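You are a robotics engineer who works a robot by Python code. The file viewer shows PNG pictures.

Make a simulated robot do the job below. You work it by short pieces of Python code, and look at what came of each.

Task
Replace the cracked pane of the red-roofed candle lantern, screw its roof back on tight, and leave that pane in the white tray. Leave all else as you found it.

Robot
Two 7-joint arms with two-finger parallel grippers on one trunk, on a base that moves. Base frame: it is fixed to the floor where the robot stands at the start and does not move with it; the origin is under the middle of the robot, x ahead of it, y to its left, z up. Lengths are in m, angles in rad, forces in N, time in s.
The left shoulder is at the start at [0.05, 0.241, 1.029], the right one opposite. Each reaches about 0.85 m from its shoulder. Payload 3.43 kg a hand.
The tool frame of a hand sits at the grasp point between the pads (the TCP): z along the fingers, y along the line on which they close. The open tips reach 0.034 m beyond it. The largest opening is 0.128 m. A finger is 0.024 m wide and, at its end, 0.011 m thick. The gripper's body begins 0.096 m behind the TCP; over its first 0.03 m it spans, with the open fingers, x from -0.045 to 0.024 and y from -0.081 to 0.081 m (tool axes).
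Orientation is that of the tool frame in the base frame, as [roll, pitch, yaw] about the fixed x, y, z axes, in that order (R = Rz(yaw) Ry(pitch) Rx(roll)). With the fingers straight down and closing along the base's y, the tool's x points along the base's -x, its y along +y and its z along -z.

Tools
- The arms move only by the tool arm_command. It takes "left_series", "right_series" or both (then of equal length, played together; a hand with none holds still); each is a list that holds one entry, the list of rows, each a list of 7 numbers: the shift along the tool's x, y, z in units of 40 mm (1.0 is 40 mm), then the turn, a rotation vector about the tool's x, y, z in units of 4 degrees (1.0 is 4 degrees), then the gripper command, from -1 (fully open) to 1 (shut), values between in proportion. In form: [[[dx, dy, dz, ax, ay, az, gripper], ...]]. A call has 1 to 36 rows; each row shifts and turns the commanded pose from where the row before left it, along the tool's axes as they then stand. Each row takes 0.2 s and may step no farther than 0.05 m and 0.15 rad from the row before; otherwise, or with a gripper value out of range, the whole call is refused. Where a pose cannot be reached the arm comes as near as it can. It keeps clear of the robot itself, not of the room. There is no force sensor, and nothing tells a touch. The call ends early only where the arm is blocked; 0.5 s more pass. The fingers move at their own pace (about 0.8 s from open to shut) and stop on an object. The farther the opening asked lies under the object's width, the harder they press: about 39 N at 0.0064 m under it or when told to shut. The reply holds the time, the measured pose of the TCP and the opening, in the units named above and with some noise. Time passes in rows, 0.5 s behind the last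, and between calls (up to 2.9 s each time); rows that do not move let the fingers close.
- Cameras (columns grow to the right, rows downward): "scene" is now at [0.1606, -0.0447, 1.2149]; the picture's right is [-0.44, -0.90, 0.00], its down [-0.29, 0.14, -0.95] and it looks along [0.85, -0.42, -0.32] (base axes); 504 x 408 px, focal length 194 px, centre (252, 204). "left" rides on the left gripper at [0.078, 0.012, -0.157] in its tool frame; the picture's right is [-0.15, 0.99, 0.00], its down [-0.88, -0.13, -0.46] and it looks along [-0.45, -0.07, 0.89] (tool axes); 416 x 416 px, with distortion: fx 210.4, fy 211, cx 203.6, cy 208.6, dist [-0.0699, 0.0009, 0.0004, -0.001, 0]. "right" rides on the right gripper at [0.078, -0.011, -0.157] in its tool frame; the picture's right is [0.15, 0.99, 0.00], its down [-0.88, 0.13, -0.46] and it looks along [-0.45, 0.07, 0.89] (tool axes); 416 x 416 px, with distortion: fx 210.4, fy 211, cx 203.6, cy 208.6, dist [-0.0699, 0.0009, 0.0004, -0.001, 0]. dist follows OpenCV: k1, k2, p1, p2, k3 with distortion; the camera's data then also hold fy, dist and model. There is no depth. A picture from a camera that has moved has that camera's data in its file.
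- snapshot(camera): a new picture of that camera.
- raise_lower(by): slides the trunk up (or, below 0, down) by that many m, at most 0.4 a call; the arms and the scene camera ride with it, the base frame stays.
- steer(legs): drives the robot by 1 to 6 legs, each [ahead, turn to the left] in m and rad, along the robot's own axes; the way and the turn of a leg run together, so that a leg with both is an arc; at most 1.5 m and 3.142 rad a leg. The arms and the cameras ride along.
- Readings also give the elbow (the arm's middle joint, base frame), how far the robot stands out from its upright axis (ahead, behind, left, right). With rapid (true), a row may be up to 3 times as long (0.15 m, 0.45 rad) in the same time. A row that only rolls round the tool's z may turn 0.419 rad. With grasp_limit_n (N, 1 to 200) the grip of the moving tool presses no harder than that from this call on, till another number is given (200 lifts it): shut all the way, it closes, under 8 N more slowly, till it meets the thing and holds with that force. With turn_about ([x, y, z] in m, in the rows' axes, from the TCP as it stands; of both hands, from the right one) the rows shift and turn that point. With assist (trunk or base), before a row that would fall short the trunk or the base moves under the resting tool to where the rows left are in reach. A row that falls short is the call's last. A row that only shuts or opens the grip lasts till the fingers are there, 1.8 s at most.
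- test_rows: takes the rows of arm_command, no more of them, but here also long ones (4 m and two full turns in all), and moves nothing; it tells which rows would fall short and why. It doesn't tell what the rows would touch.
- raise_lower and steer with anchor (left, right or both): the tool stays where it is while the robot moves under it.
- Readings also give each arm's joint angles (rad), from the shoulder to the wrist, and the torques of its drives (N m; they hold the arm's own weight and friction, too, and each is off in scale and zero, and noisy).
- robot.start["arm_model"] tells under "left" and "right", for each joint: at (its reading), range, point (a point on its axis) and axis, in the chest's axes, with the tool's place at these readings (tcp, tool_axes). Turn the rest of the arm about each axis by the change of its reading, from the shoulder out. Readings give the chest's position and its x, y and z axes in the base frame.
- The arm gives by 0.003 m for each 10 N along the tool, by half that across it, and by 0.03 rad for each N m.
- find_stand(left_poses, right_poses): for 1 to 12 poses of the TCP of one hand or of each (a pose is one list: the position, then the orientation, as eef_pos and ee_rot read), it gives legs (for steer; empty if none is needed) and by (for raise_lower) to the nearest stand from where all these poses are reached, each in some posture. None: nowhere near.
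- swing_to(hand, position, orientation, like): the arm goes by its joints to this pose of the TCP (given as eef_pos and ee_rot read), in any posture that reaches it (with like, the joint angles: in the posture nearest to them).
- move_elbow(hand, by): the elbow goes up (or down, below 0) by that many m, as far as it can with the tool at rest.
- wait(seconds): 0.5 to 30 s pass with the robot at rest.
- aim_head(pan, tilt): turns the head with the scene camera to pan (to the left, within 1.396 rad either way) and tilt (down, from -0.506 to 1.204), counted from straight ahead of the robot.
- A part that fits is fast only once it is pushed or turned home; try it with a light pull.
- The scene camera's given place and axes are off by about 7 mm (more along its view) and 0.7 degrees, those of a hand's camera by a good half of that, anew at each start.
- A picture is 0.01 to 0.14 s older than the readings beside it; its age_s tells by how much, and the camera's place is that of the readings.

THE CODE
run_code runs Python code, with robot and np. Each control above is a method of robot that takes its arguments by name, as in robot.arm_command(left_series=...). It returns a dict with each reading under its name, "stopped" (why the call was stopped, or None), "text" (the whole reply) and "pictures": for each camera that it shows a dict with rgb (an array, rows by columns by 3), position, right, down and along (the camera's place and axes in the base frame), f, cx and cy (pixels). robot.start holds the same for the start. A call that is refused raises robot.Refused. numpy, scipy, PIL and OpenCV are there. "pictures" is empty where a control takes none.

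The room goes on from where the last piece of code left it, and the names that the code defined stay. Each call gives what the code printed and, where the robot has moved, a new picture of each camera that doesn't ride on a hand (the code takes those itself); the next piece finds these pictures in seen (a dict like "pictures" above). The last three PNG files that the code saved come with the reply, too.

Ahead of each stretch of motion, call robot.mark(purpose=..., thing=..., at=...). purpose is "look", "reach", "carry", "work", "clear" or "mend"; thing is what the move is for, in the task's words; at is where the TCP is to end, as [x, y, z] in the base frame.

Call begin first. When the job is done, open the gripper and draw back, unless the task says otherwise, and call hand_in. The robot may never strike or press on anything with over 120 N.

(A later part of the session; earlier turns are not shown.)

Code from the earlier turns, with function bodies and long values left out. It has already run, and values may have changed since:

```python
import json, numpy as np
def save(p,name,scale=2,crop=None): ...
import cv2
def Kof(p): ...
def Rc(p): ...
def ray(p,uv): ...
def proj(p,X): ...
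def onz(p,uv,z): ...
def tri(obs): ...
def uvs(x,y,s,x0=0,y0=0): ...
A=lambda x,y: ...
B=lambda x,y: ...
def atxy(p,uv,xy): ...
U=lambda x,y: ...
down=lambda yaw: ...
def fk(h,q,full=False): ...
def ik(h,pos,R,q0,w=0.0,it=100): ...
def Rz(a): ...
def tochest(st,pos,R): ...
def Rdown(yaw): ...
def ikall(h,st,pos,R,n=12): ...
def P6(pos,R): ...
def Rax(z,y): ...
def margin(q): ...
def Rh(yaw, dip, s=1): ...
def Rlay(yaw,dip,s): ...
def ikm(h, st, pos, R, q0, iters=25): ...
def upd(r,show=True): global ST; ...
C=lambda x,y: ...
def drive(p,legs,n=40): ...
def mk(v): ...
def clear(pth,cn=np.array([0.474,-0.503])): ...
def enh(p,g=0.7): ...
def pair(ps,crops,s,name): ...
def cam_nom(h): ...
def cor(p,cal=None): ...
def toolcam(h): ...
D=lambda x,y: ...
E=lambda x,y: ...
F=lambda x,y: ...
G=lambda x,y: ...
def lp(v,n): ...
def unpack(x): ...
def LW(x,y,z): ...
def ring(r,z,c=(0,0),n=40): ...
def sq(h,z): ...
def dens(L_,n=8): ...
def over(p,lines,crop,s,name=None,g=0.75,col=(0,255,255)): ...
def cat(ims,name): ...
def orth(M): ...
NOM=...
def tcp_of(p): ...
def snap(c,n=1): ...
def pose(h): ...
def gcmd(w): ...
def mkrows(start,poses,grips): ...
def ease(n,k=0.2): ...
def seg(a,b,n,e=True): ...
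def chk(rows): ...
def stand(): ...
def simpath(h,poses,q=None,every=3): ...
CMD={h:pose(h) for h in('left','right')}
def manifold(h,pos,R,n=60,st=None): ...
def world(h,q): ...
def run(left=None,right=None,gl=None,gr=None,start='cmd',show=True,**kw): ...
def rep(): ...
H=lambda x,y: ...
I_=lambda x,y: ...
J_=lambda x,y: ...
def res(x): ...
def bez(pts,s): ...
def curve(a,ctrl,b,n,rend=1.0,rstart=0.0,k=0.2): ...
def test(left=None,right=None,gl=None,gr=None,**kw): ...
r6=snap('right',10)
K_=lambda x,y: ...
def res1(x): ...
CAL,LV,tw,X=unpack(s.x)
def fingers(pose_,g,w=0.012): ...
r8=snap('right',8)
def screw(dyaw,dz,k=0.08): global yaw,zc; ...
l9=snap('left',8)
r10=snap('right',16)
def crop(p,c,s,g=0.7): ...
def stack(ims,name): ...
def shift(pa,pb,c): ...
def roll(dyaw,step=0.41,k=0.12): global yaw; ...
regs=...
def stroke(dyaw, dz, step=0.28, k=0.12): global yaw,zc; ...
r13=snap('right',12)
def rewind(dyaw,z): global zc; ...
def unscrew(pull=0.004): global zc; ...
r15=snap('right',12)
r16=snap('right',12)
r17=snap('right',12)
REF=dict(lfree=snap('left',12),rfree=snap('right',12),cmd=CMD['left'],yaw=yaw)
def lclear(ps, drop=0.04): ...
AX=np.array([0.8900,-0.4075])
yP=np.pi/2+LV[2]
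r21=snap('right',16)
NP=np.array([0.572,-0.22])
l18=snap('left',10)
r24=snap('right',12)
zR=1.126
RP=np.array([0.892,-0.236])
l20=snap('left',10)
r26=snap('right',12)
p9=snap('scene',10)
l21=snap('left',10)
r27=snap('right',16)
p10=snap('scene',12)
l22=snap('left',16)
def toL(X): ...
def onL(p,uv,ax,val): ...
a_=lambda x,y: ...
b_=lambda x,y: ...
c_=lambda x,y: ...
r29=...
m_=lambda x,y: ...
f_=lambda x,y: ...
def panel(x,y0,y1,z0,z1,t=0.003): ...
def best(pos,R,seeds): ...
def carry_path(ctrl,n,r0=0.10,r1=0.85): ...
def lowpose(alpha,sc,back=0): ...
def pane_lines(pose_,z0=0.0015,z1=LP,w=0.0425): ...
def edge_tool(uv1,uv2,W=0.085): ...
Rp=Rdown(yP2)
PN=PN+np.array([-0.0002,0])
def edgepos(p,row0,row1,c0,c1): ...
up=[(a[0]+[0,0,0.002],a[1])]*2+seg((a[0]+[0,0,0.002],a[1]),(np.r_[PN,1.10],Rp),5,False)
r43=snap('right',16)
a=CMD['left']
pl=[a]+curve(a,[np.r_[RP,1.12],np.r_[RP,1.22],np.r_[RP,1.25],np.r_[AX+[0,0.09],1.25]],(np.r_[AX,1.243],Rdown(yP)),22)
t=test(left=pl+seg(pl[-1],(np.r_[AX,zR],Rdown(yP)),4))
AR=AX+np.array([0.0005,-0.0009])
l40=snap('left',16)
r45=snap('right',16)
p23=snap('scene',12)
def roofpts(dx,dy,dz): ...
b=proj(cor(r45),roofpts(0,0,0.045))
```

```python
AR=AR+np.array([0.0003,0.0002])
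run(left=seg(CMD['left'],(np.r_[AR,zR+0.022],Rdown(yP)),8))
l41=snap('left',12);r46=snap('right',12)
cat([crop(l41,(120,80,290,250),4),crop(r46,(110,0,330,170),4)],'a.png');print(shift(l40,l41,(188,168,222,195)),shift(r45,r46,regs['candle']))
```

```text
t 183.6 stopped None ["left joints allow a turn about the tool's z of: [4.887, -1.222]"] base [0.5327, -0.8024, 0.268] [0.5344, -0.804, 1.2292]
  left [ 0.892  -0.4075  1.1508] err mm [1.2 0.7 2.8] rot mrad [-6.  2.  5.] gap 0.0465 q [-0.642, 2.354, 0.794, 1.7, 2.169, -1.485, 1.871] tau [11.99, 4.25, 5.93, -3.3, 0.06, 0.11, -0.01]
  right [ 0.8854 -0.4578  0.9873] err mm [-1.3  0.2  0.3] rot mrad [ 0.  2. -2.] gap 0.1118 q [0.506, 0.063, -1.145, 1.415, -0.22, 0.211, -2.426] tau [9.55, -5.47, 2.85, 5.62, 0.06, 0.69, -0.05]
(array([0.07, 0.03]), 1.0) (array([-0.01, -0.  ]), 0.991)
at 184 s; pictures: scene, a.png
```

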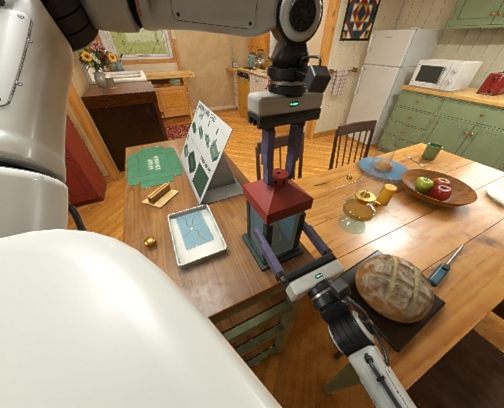

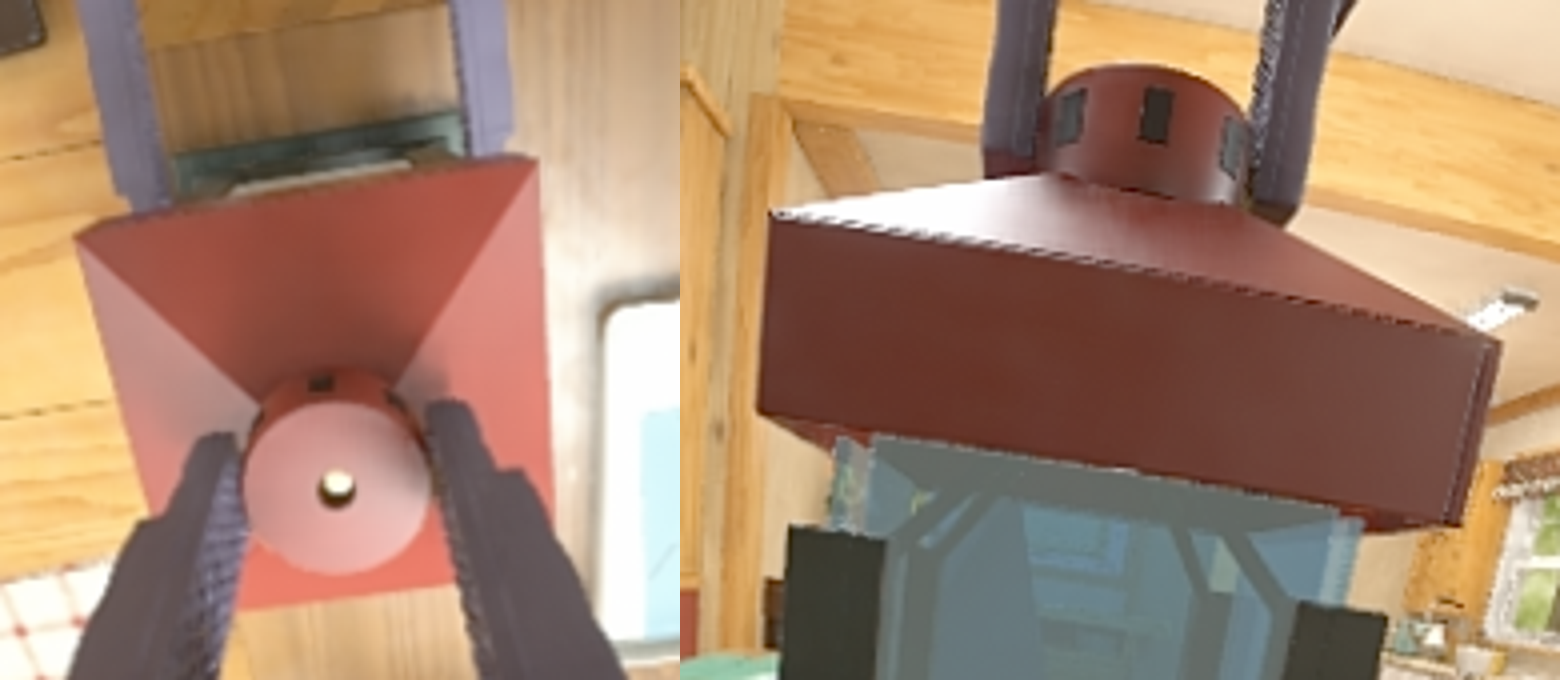

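```python
run(left=seg(CMD['left'],(np.r_[AR,zR-0.003],Rdown(yP)),9))
l42=snap('left',12);r47=snap('right',16)
r_s=REF['r_roof_seated']
for n in('skirtL','skirtR','window','candle'): print(n,shift(r_s,r47,regs[n]))
cat([crop(r_s,(110,20,330,180),3),crop(r47,(110,20,330,180),3)],'a.png');cat([crop(REF['l_roof_seated'],(160,150,250,240),6),crop(l42,(160,150,250,240),6)],'b.png')
```

```text
t 185.5 stopped None ["left joints allow a turn about the tool's z of: [4.887, -1.222]"] base [0.5327, -0.8024, 0.268] [0.5342, -0.8041, 1.2293]
  left [ 0.8911 -0.4097  1.1251] err mm [ 0.3 -1.5  2.1] rot mrad [-7.  2.  5.] gap 0.0465 q [-0.67, 2.342, 0.771, 1.738, 2.14, -1.426, 1.888] tau [10.25, 4.97, 5.17, -2.98, 0.15, 0.1, 0.02]
  right [ 0.8854 -0.4579  0.9873] err mm [-1.4  0.1  0.3] rot mrad [ 1.  2. -2.] gap 0.1118 q [0.506, 0.063, -1.145, 1.414, -0.22, 0.213, -2.426] tau [9.02, -5.83, 3.41, 6.0, 0.01, 0.7, -0.07]
skirtL (array([ 0.35, -0.04]), 0.987)
skirtR (array([0.44, 0.07]), 0.974)
window (array([0.78, 0.02]), 0.996)
candle (array([0.06, 0.09]), 0.997)
at 186 s; pictures: scene, a.png, b.png
```

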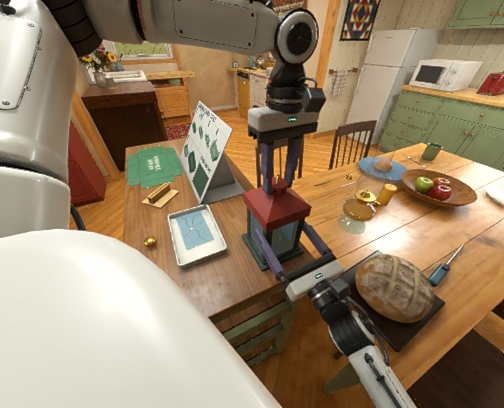

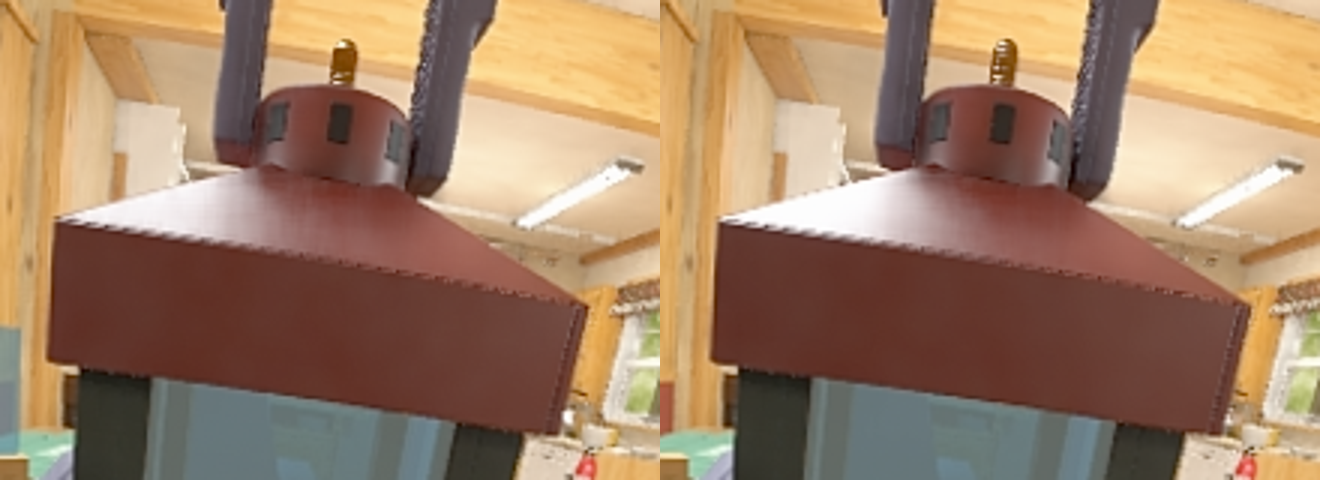

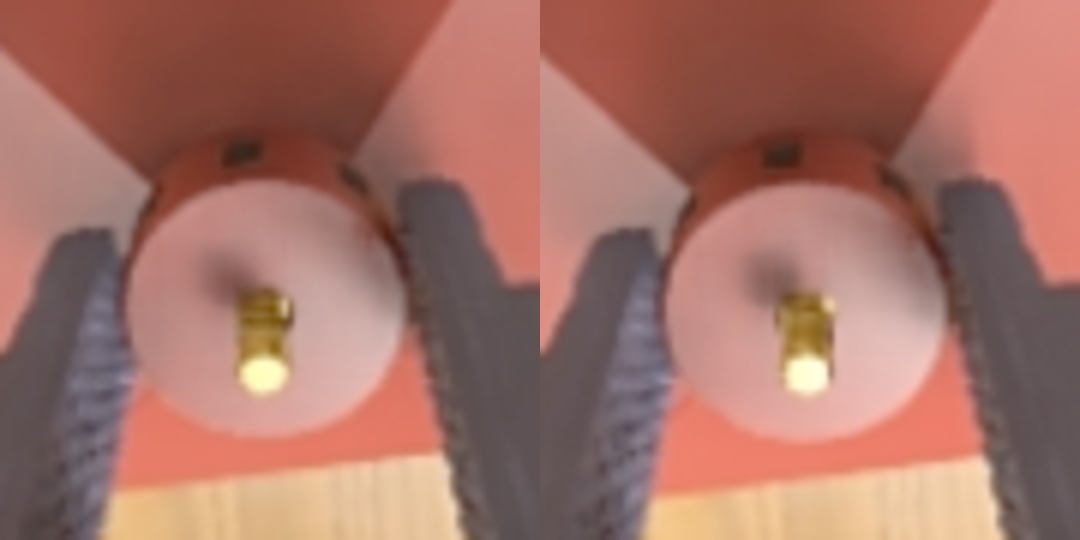

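```python
a=CMD['left'];a1_=(a[0]+[0,0,0.002],a[1])
pl=[a1_,a1_]+seg(a1_,(np.r_[AR,1.158],Rdown(yP)),3,False)
pl+=curve(pl[-1],[np.r_[AR+[-0.008,0.006],1.215],[0.81,-0.30,1.215],[0.66,-0.21,1.05],np.r_[NP,1.0],np.r_[NP,1.0]],(np.r_[NP,0.9158],Rdown(yP)),24)
simpath('left',pl,every=4)
t=test(left=pl)
if 'every row' in t['text']:
    robot.mark(purpose="reach",thing="finial nut on the table",at=[*NP,0.916])
    run(left=pl,gl=[1.0]+[gcmd(0.066)]*12+[gcmd(0.05)]*(len(pl)-13))
    l43=snap('left',16);r48=snap('right',16)
    cat([crop(l18,(150,150,260,250),6),crop(l43,(150,150,260,250),6)],'a.png');cat([crop(r24,(0,150,60,225),8),crop(r48,(0,150,60,225),8)],'b.png')
    print(shift(l18,l43,(184,180,224,222)),shift(r24,r48,(0,135,45,200)))
```

```text
0 [-0.67  2.34  0.77  1.75  2.13 -1.42  1.89] 0.0 [ 0.61 -0.31  1.4 ]
4 [-0.63  2.36  0.79  1.69  2.17 -1.49  1.86] 0.0 [ 0.6  -0.32  1.41]
8 [-0.53  2.25  0.77  1.7   2.16 -1.6   1.8 ] 0.0 [ 0.57 -0.3   1.4 ]
12 [-0.35  1.93  0.65  1.85  1.98 -1.74  1.73] 0.0 [ 0.5  -0.27  1.34]
16 [-0.44  1.49  0.89  1.98  1.68 -2.01  1.62] 0.0 [ 0.44 -0.26  1.21]
20 [-0.85  1.18  1.25  2.06  1.5  -2.    1.36] 0.0 [ 0.37 -0.29  1.16]
24 [-0.93  0.91  1.21  2.08  1.31 -1.89  1.11] 0.0 [ 0.32 -0.35  1.12]
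28 [-0.95  0.85  1.06  2.05  1.21 -1.74  1.07] 0.0 [ 0.31 -0.36  1.11]
left (29, np.float64(0.0251), np.float64(0.0))
every row is in reach
t 192.3 stopped None ["left joints allow a turn about the tool's z of: [4.014, -1.92]"] base [0.5327, -0.8024, 0.268] [0.5343, -0.8027, 1.2273]
  left [ 0.5721 -0.2214  0.9172] err mm [ 0.1 -1.4  1.4] rot mrad [-7.  0.  4.] gap 0.0503 q [-0.949, 0.852, 1.07, 2.056, 1.222, -1.747, 1.077] tau [1.19, 6.28, 6.15, 2.0, 0.12, 0.0, 0.0]
  right [ 0.8855 -0.4579  0.9873] err mm [-1.3  0.1  0.3] rot mrad [ 1.  2. -2.] gap 0.1118 q [0.506, 0.065, -1.145, 1.417, -0.222, 0.209, -2.423] tau [9.66, -5.71, 3.14, 5.29, 0.1, 1.18, -0.06]
(array([-0.7 , -1.56]), 0.983) (array([-0.23,  0.03]), 0.979)
at 192 s; pictures: scene, a.png, b.png
```

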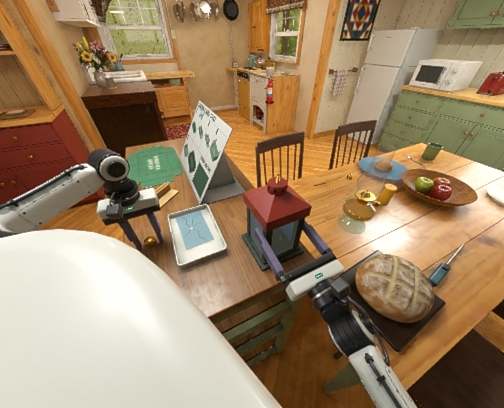

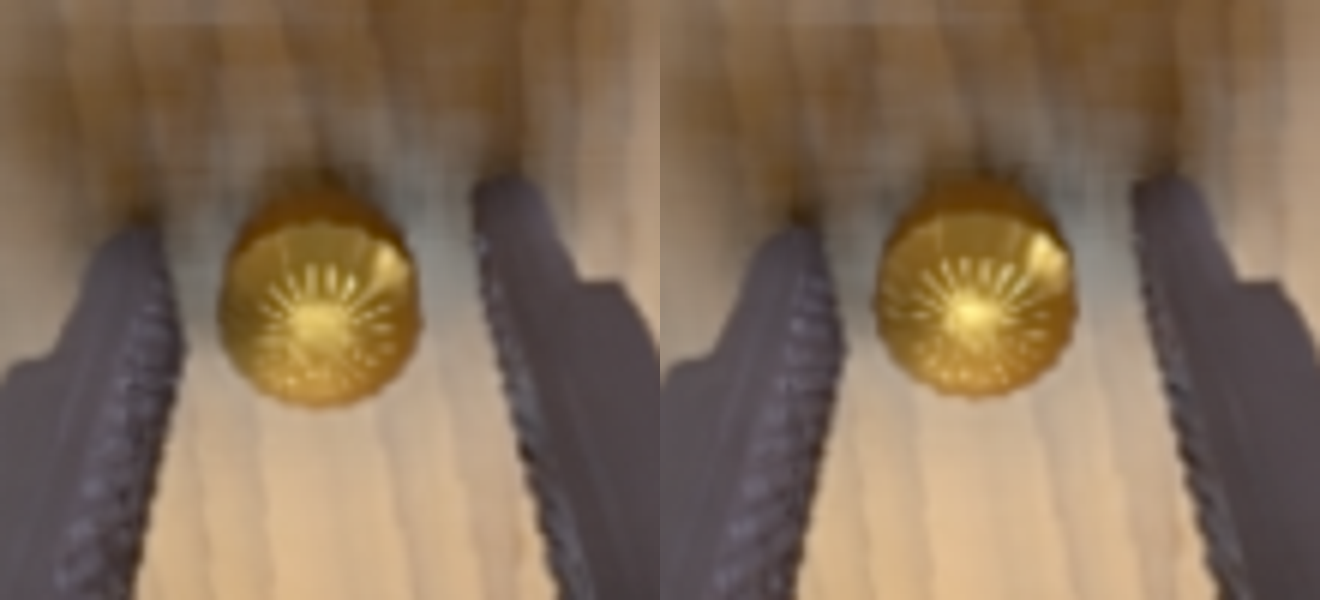

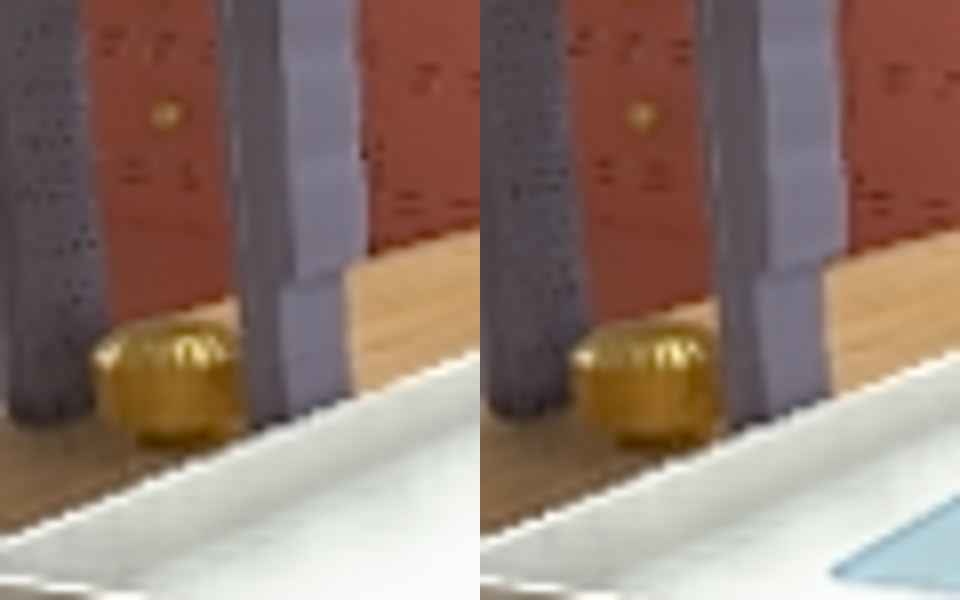

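```python
a=CMD['left'];yS_=2.46
AN=np.array([0.8900,-0.4083])
pl=[a]+curve(a,[np.r_[NP,1.0],[0.62,-0.21,1.04],[0.80,-0.30,1.215],np.r_[AN+[-0.01,0.006],1.205]],(np.r_[AN,1.174],Rdown(yS_)),25,rstart=0.1,rend=0.9)
for p,R in pl[16:]: print(toL(p-[0,0,0.038]).round(3),end=' ')
t=test(left=pl)
if 'every row' in t['text']:
    robot.mark(purpose="carry",thing="finial nut, onto its stud",at=[*AN,1.152])
    run(left=pl,gl=1.0)
    l44=snap('left',16);r49=snap('right',16);p24=snap('scene',12)
    cat([crop(l9,(150,140,260,240),4),crop(REF['lfree'],(150,140,260,240),4),crop(l44,(150,140,260,240),4)],'a.png');cat([crop(r21,(190,0,265,65),9),crop(r49,(190,0,265,65),9)],'b.png');crop(p24,(255,150,305,205),12).save('c.png')
```

```text
[-0.128  0.091  1.112] [-0.11   0.08   1.123] [-0.091  0.069  1.132] [-0.073  0.057  1.14 ] [-0.055  0.044  1.146] [-0.036  0.03   1.15 ] [-0.021  0.017  1.15 ] [-0.009  0.007  1.146] [-0.002  0.002  1.141] [ 0.    -0.     1.136] left (26, np.float64(0.0235), np.float64(0.056))
every row is in reach
t 198.4 stopped None ["left joints allow a turn about the tool's z of: [5.934, -0.349]"] base [0.5327, -0.8024, 0.268] [0.5344, -0.8026, 1.2272]
  left [ 0.8896 -0.4101  1.1751] err mm [-0.4 -1.8  1.1] rot mrad [-2. -0.  3.] gap 0.0306 q [-0.707, 2.311, 0.969, 1.667, 2.117, -1.616, 2.868] tau [11.76, 4.04, 6.08, -3.25, 0.09, 0.03, 0.01]
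  right [ 0.8855 -0.4578  0.9873] err mm [-1.3  0.2  0.3] rot mrad [ 1.  2. -2.] gap 0.1118 q [0.506, 0.065, -1.145, 1.417, -0.222, 0.209, -2.423] tau [9.77, -5.0, 2.85, 5.9, 0.14, 0.92, 0.04]
at 198 s; pictures: scene, a.png, b.png, c.png
```

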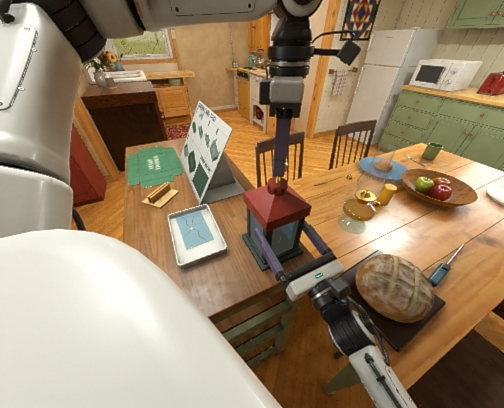

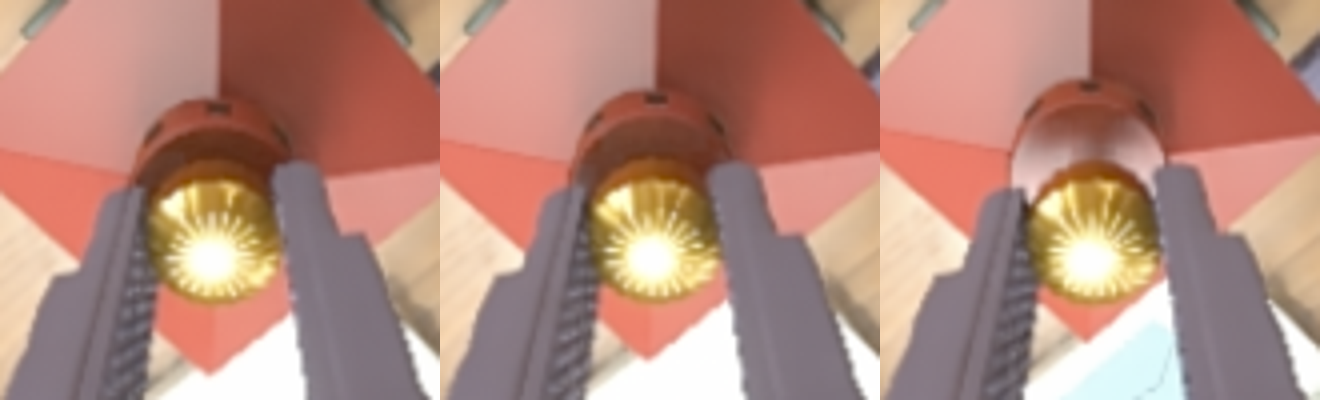

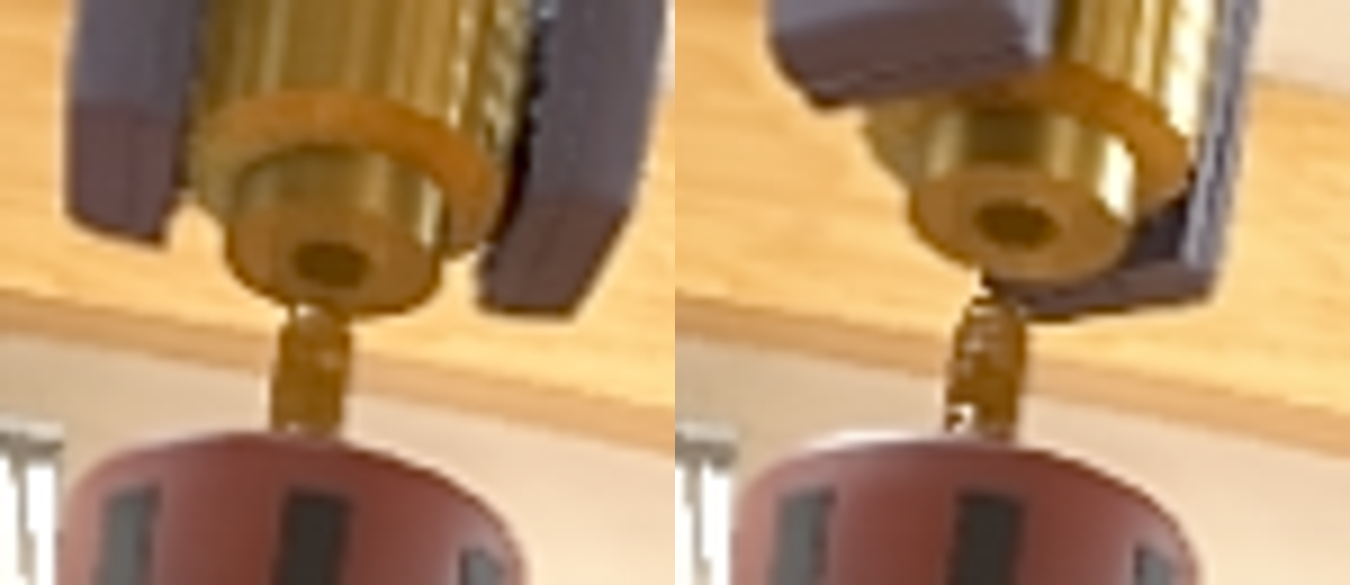

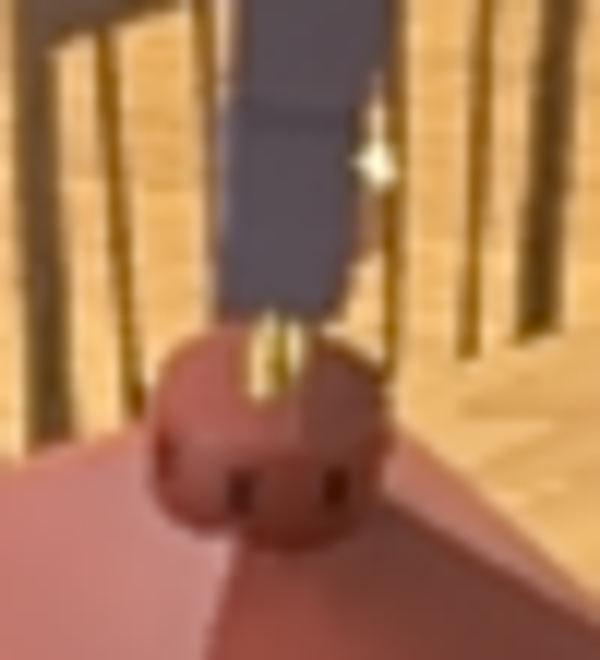

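```python
def corners(p,guess):
    g=cv2.GaussianBlur((p['rgb'][...,0]-p['rgb'][...,1]).astype(np.float32)/ (p['rgb'][...,0]+20).astype(np.float32),(0,0),0.6)
    return g
ims=[]
for p,z in((l9,1.1487-0.0007),(REF['lfree'],1.157),(l44,1.174)):
    # expected outline if the roof's axis lay on the tool's axis
    q=dict(p);R=Rdown(2.46);t,Rn=NOM['left'];q['position']=np.r_[LV[:2],z]+R@t;q['right'],q['down'],q['along']=(R@Rn).T
    ims.append(over(q,[sq(LV[3],LV[4]),ring(0.0232,1.1095),ring(0.0155,z-0.0335+0.0175)],(132,90,276,240),9 if p is l44 else 5,g=0.9))
ims[2].save('a.png');cat(ims[:2],'b.png')
```

```text
at 198 s; pictures: a.png, b.png
```

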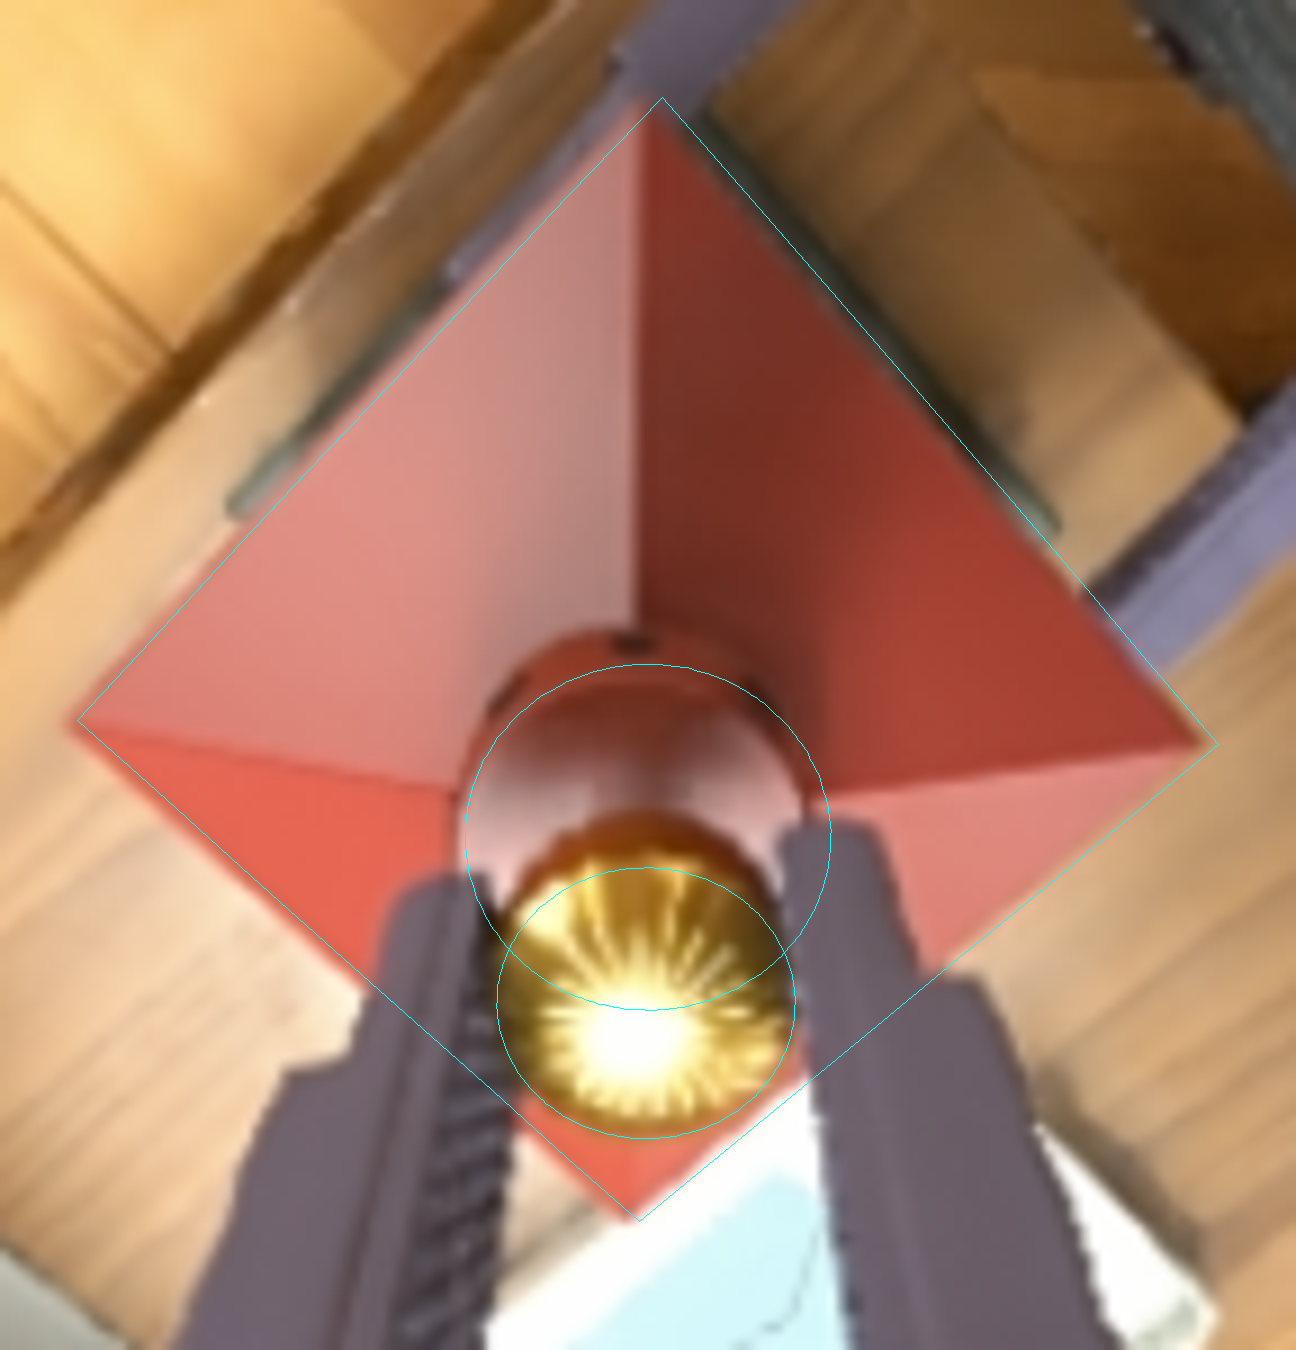

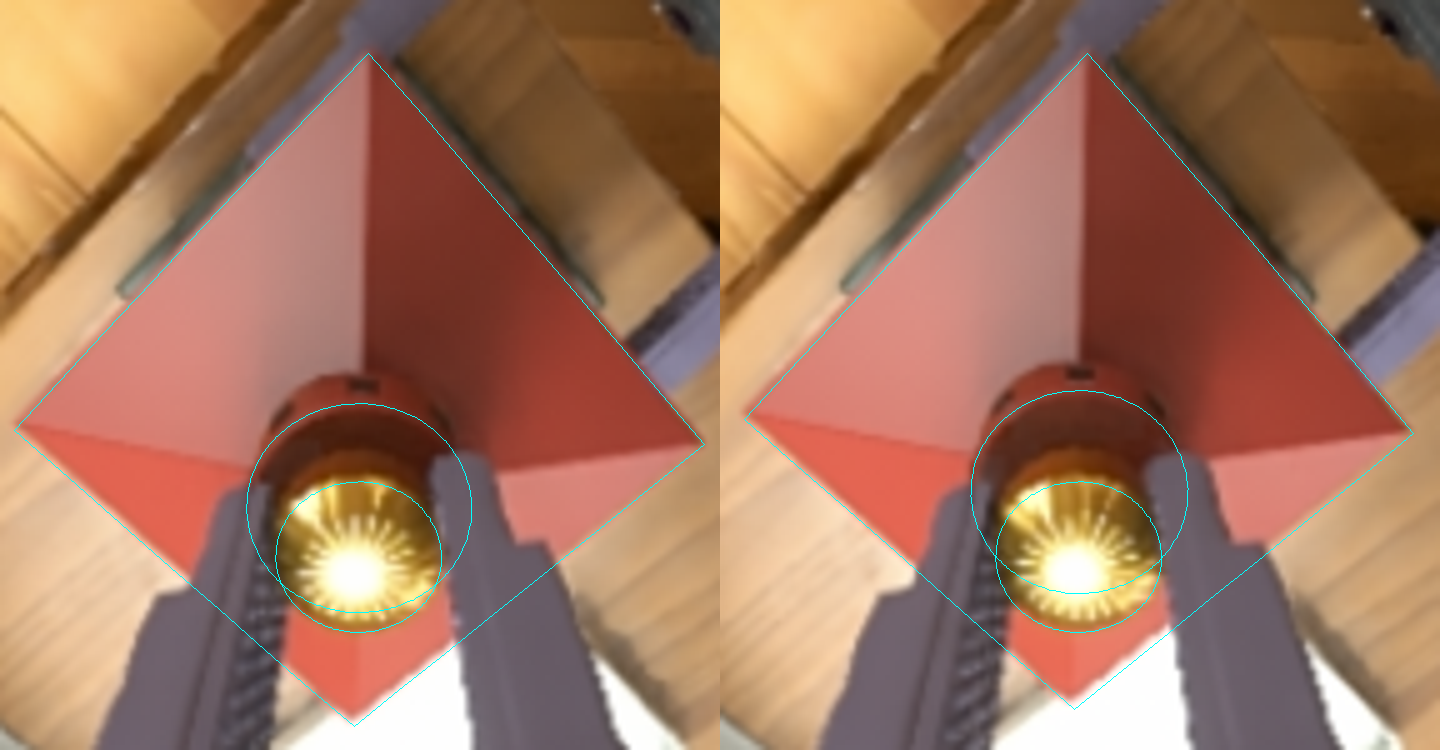

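```python
AN=AN+np.array([-0.0007,0.0013])
pl=[(np.r_[AN,z],Rdown(yS_)) for z in(1.172,1.170,1.168,1.166,1.164,1.162)]
run(left=pl)
r50=snap('right',16);l45=snap('left',12)
cat([crop(r17,(190,0,265,65),9),crop(r50,(190,0,265,65),9)],'b.png');print(shift(r49,r50,regs['skirtL']),shift(l44,l45,(188,185,218,215)))
```

```text
t 199.9 stopped None ["left joints allow a turn about the tool's z of: [5.934, -0.349]"] base [0.5327, -0.8024, 0.268] [0.5343, -0.8027, 1.2272]
  left [ 0.89   -0.408   1.1637] err mm [ 0.7 -1.   1.7] rot mrad [-1. -1.  2.] gap 0.0306 q [-0.717, 2.302, 0.956, 1.684, 2.105, -1.593, 2.871] tau [11.93, 4.37, 5.92, -2.69, -0.01, 0.14, -0.07]
  right [ 0.8855 -0.4578  0.9873] err mm [-1.2  0.2  0.3] rot mrad [ 1.  2. -2.] gap 0.1118 q [0.506, 0.065, -1.145, 1.417, -0.222, 0.209, -2.423] tau [9.91, -5.49, 3.01, 5.94, 0.14, 0.72, 0.07]
(array([ 0.08, -0.01]), 0.999) (array([ 0.06, -0.  ]), 0.978)
at 200 s; pictures: scene, b.png
```

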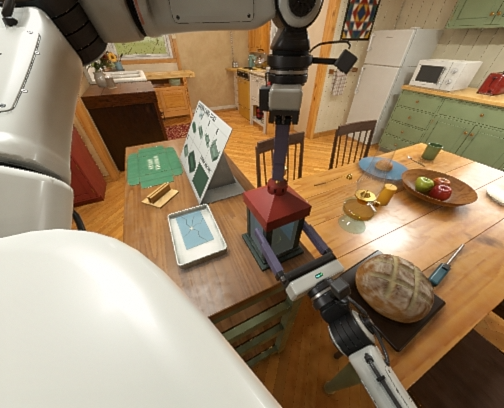

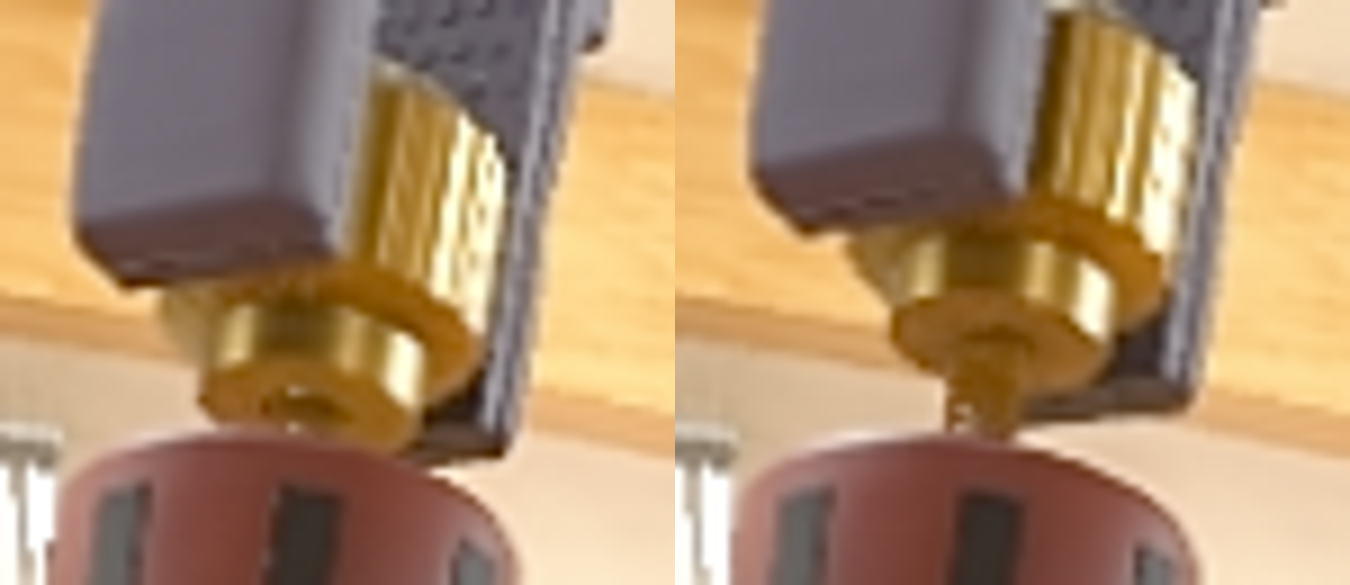

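```python
robot.mark(purpose="work",thing="finial nut, screwing it on",at=[*AN,1.147])
AX=AN.copy();yaw=yS_;zc=1.1500
pl=seg(CMD['left'],(np.r_[AX,zc],Rdown(yaw)),6,False)
run(left=pl)
r51=snap('right',16)
run(left=stroke(-5.70,-0.0012))
r52=snap('right',16);l46=snap('left',12)
cat([crop(p,(190,5,265,75),6) for p in(r16,r51,r52)],'b.png');print(shift(r49,r52,regs['skirtL']),shift(r16,r51,regs['head']))
```

```text
t 201.3 stopped None ["left joints allow a turn about the tool's z of: [5.934, -0.349]"] base [0.5327, -0.8024, 0.268] [0.5342, -0.8025, 1.2272]
  left [ 0.8897 -0.4074  1.1537] err mm [ 0.4 -0.4  3.7] rot mrad [-1.  0.  3.] gap 0.0304 q [-0.73, 2.295, 0.944, 1.703, 2.093, -1.567, 2.876] tau [10.91, 5.04, 5.8, -2.59, 0.61, 0.18, -0.05]
  right [ 0.8855 -0.4578  0.9873] err mm [-1.3  0.2  0.3] rot mrad [ 0.  2. -1.] gap 0.1118 q [0.508, 0.065, -1.145, 1.419, -0.222, 0.209, -2.423] tau [8.87, -6.42, 3.43, 5.53, 0.0, 0.84, -0.11]
t 206.5 stopped None ["left joints allow a turn about the tool's z of: [0.175, -5.934]"] base [0.5327, -0.8024, 0.268] [0.5342, -0.8031, 1.2297]
  left [ 0.8893 -0.4088  1.1522] err mm [ 0.  -1.8  3.4] rot mrad [-4. -0. -0.] gap 0.0303 q [-0.853, 2.244, 1.112, 1.709, 2.014, -1.639, -2.786] tau [10.33, 3.52, 5.02, -2.47, -0.58, 0.08, -0.09]
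  right [ 0.8853 -0.4578  0.9874] err mm [-1.5  0.2  0.4] rot mrad [ 1.  2. -2.] gap 0.1118 q [0.503, 0.061, -1.143, 1.408, -0.223, 0.216, -2.426] tau [9.07, -5.71, 4.38, 6.0, 0.03, 1.23, -0.19]
(array([ 0.08, -0.01]), 0.998) (array([ 0.29, -0.41]), 0.98)
at 206 s; pictures: scene, b.png
```

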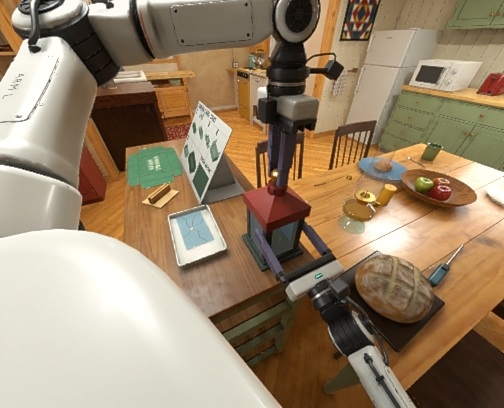

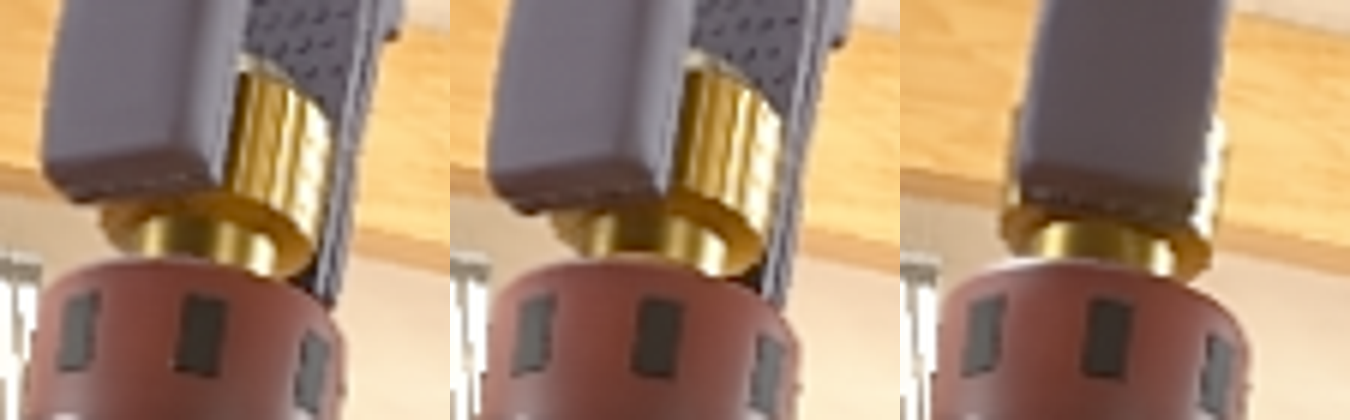

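```python
AX=np.array([0.8895,-0.4076])
def tighten(d=-5.70,dz=-0.0012):
    p_=(np.r_[AX,zc],Rdown(yaw))
    run(left=[p_]+stroke(d,dz),gl=1.0)
pics=[]
for k in range(2):
    rewind(5.70,1.1492); ra=snap('right',12)
    tighten(); rb=snap('right',12); pics+=[ra,rb]
    print('  roof',shift(r49,rb,regs['skirtL']),'bg',shift(r49,rb,regs['bg2']))
cat([crop(p,(195,15,260,70),5) for p in[r51]+pics],'a.png');cat([crop(p,(195,15,260,70),5) for p in(r16,r15,r13,r10,r6)],'b.png')
```

```text
t 210.9 stopped None ["left joints allow a turn about the tool's z of: [5.934, -0.349]"] base [0.5327, -0.8024, 0.268] [0.5343, -0.8027, 1.2282]
  left [ 0.8884 -0.4076  1.1506] err mm [-1.1 -0.   1.4] rot mrad [-2. -6.  7.] gap 0.043 q [-0.536, 2.426, 0.627, 1.717, 2.265, -1.389, 2.772] tau [11.66, 4.48, 5.68, -3.96, 0.17, 0.1, -0.06]
  right [ 0.8854 -0.4578  0.9873] err mm [-1.3  0.2  0.3] rot mrad [ 1.  2. -1.] gap 0.1118 q [0.506, 0.063, -1.145, 1.415, -0.222, 0.213, -2.424] tau [8.96, -5.75, 3.57, 5.6, 0.02, 1.03, -0.14]
t 217.2 stopped None ["left joints allow a turn about the tool's z of: [0.175, -5.934]"] base [0.5327, -0.8024, 0.268] [0.5346, -0.8035, 1.2269]
  left [ 0.8888 -0.4087  1.1491] err mm [-0.7 -1.1  1.1] rot mrad [-2. -1. -0.] gap 0.0309 q [-0.887, 2.236, 1.159, 1.712, 1.993, -1.66, -2.773] tau [12.97, 4.33, 6.86, -2.8, 0.09, -0.21, 0.05]
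  right [ 0.8864 -0.4575  0.9865] err mm [-0.4  0.5 -0.5] rot mrad [ 1.  2. -1.] gap 0.1118 q [0.508, 0.065, -1.147, 1.417, -0.222, 0.211, -2.421] tau [8.43, -5.67, 4.28, 5.64, 0.01, 0.39, -0.28]
  roof (array([ 0.22, -0.01]), 0.998) bg (array([0.45, 0.04]), 0.99)
t 222.2 stopped None ["left joints allow a turn about the tool's z of: [5.934, -0.349]"] base [0.5327, -0.8024, 0.268] [0.5346, -0.8036, 1.2268]
  left [ 0.8904 -0.4075  1.1512] err mm [0.9 0.1 2. ] rot mrad [-3.  1.  3.] gap 0.0428 q [-0.55, 2.421, 0.653, 1.707, 2.257, -1.41, 2.773] tau [10.85, 4.37, 5.16, -3.59, 0.04, 0.16, 0.07]
  right [ 0.8864 -0.4575  0.9864] err mm [-0.4  0.5 -0.6] rot mrad [ 0.  2. -2.] gap 0.1118 q [0.508, 0.065, -1.147, 1.417, -0.222, 0.209, -2.421] tau [8.69, -6.27, 4.13, 5.99, -0.05, 0.56, -0.33]
t 228.0 stopped None ["left joints allow a turn about the tool's z of: [0.175, -5.934]"] base [0.5327, -0.8024, 0.268] [0.5351, -0.8044, 1.2279]
  left [ 0.8903 -0.4079  1.1505] err mm [ 0.8 -0.3  2.5] rot mrad [-2.  0. -4.] gap 0.0309 q [-0.853, 2.246, 1.112, 1.71, 2.012, -1.641, -2.787] tau [11.23, 2.96, 5.49, -2.3, 0.02, -0.76, -0.03]
  right [ 0.8862 -0.4575  0.9865] err mm [-0.5  0.5 -0.5] rot mrad [ 1.  2. -1.] gap 0.1118 q [0.506, 0.063, -1.145, 1.415, -0.223, 0.213, -2.423] tau [10.13, -4.88, 4.02, 5.52, 0.21, 0.52, 0.04]
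  roof (array([0.21, 0.01]), 0.998) bg (array([0.27, 0.14]), 0.991)
at 228 s; pictures: scene, a.png, b.png
```

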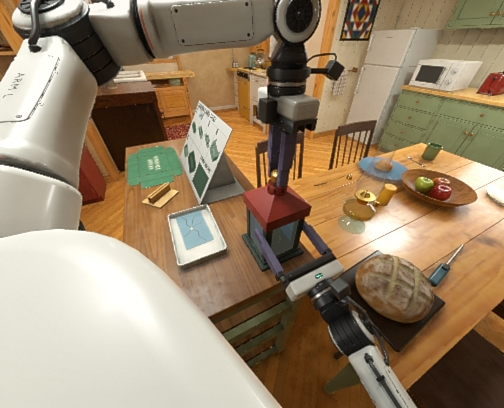

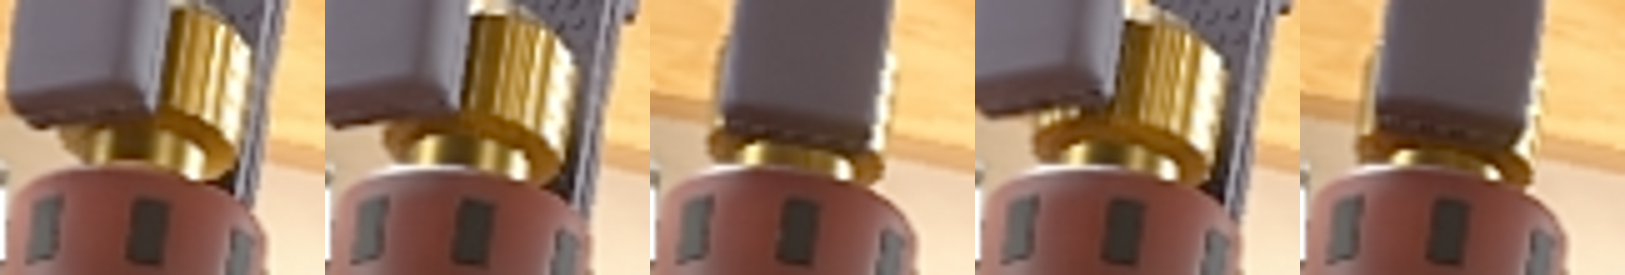

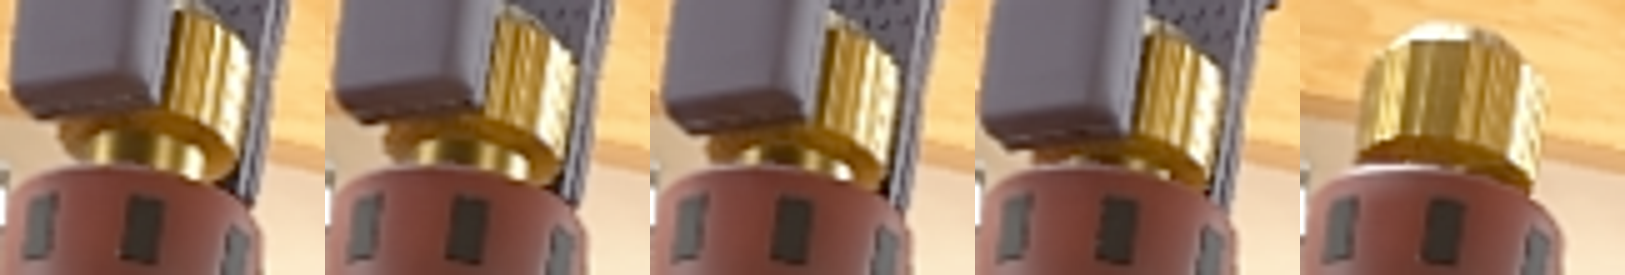

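```python
def nutrow(p):
    # row of the head's lower edge and of the collar's upper edge, right of the fingers
    g=p['rgb'][36:56,233:239,1].mean(1); return g.round(0).astype(int)
rewind(5.70,1.1485); ra=snap('right',16)
tighten(); rb=snap('right',16)
print('  roof',shift(r49,rb,regs['skirtL']),'bg',shift(r49,rb,regs['bg2']))
for n,p in dict(r6=r6,r10=r10,r13=r13,r15=r15,r16=r16,r51=r51,s1=pics[0],s2=pics[2],s3=ra).items(): print(n,nutrow(p))
cat([crop(p,(195,15,260,70),6) for p in(ra,rb,r8)],'a.png')
```

```text
t 232.3 stopped None ["left joints allow a turn about the tool's z of: [5.934, -0.349]"] base [0.5327, -0.8024, 0.268] [0.5349, -0.8042, 1.2281]
  left [ 0.89   -0.408   1.1491] err mm [ 0.5 -0.4  0.6] rot mrad [-4.  2.  4.] gap 0.0431 q [-0.553, 2.419, 0.649, 1.709, 2.255, -1.407, 2.773] tau [10.75, 4.91, 5.36, -3.56, 0.08, -0.02, -0.05]
  right [ 0.8864 -0.4576  0.9865] err mm [-0.4  0.4 -0.5] rot mrad [ 1.  2. -1.] gap 0.1118 q [0.506, 0.063, -1.145, 1.414, -0.222, 0.215, -2.423] tau [10.07, -5.11, 2.95, 5.89, 0.19, 0.75, 0.09]
t 238.1 stopped None ["left joints allow a turn about the tool's z of: [0.175, -5.934]"] base [0.5327, -0.8024, 0.268] [0.5348, -0.8042, 1.2274]
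  left [ 0.8899 -0.4089  1.1471] err mm [ 0.4 -1.3 -0.2] rot mrad [-3. -1. -4.] gap 0.0301 q [-0.864, 2.243, 1.122, 1.712, 2.005, -1.641, -2.782] tau [11.71, 3.6, 6.59, -2.31, 0.0, 0.02, 0.0]
  right [ 0.8864 -0.4574  0.9865] err mm [-0.3  0.6 -0.5] rot mrad [ 0.  2. -0.] gap 0.1118 q [0.51, 0.065, -1.147, 1.415, -0.222, 0.211, -2.421] tau [8.97, -5.17, 3.85, 5.4, -0.01, 0.65, -0.07]
  roof (array([ 0.26, -0.02]), 0.998) bg (array([0.54, 0.08]), 0.991)
r6 [121 126 136 143 142 143 144 149 158 146 129  98  47  38  37  40  50  45
  44  44]
r10 [136 136 137 138 141 145 148 140 113  97  66  42  41  56  54  48  48  44
  44  44]
r13 [146 155 162 161 160 159 143 113  74  47  42  50  97 121 124  55  50  43
  44  45]
r15 [127 128 139 149 133 109  81  50  40  45  88 123 131 132 122  63  42  44
  44  45]
r16 [144 152 138 107  74  53  44  42  75 114 140 148 147 144 142  49  42  46
  45  45]
r51 [146 150 124  85  53  44  45  52  86 133 153 157 155 162 153  27  46  48
  46  46]
s1 [139 139 143 138 109  79  55  44  42  78  98 126 132 129 124  54  42  45
  44  44]
s2 [130 131 136 142 140 118  99  79  48  41  47  92 120 125 121  50  47  44
  43  44]
s3 [126 129 136 148 151 149 140 129 111  67  41  37  54  98 103  44  46  42
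  42  43]
at 238 s; pictures: scene, a.png
```

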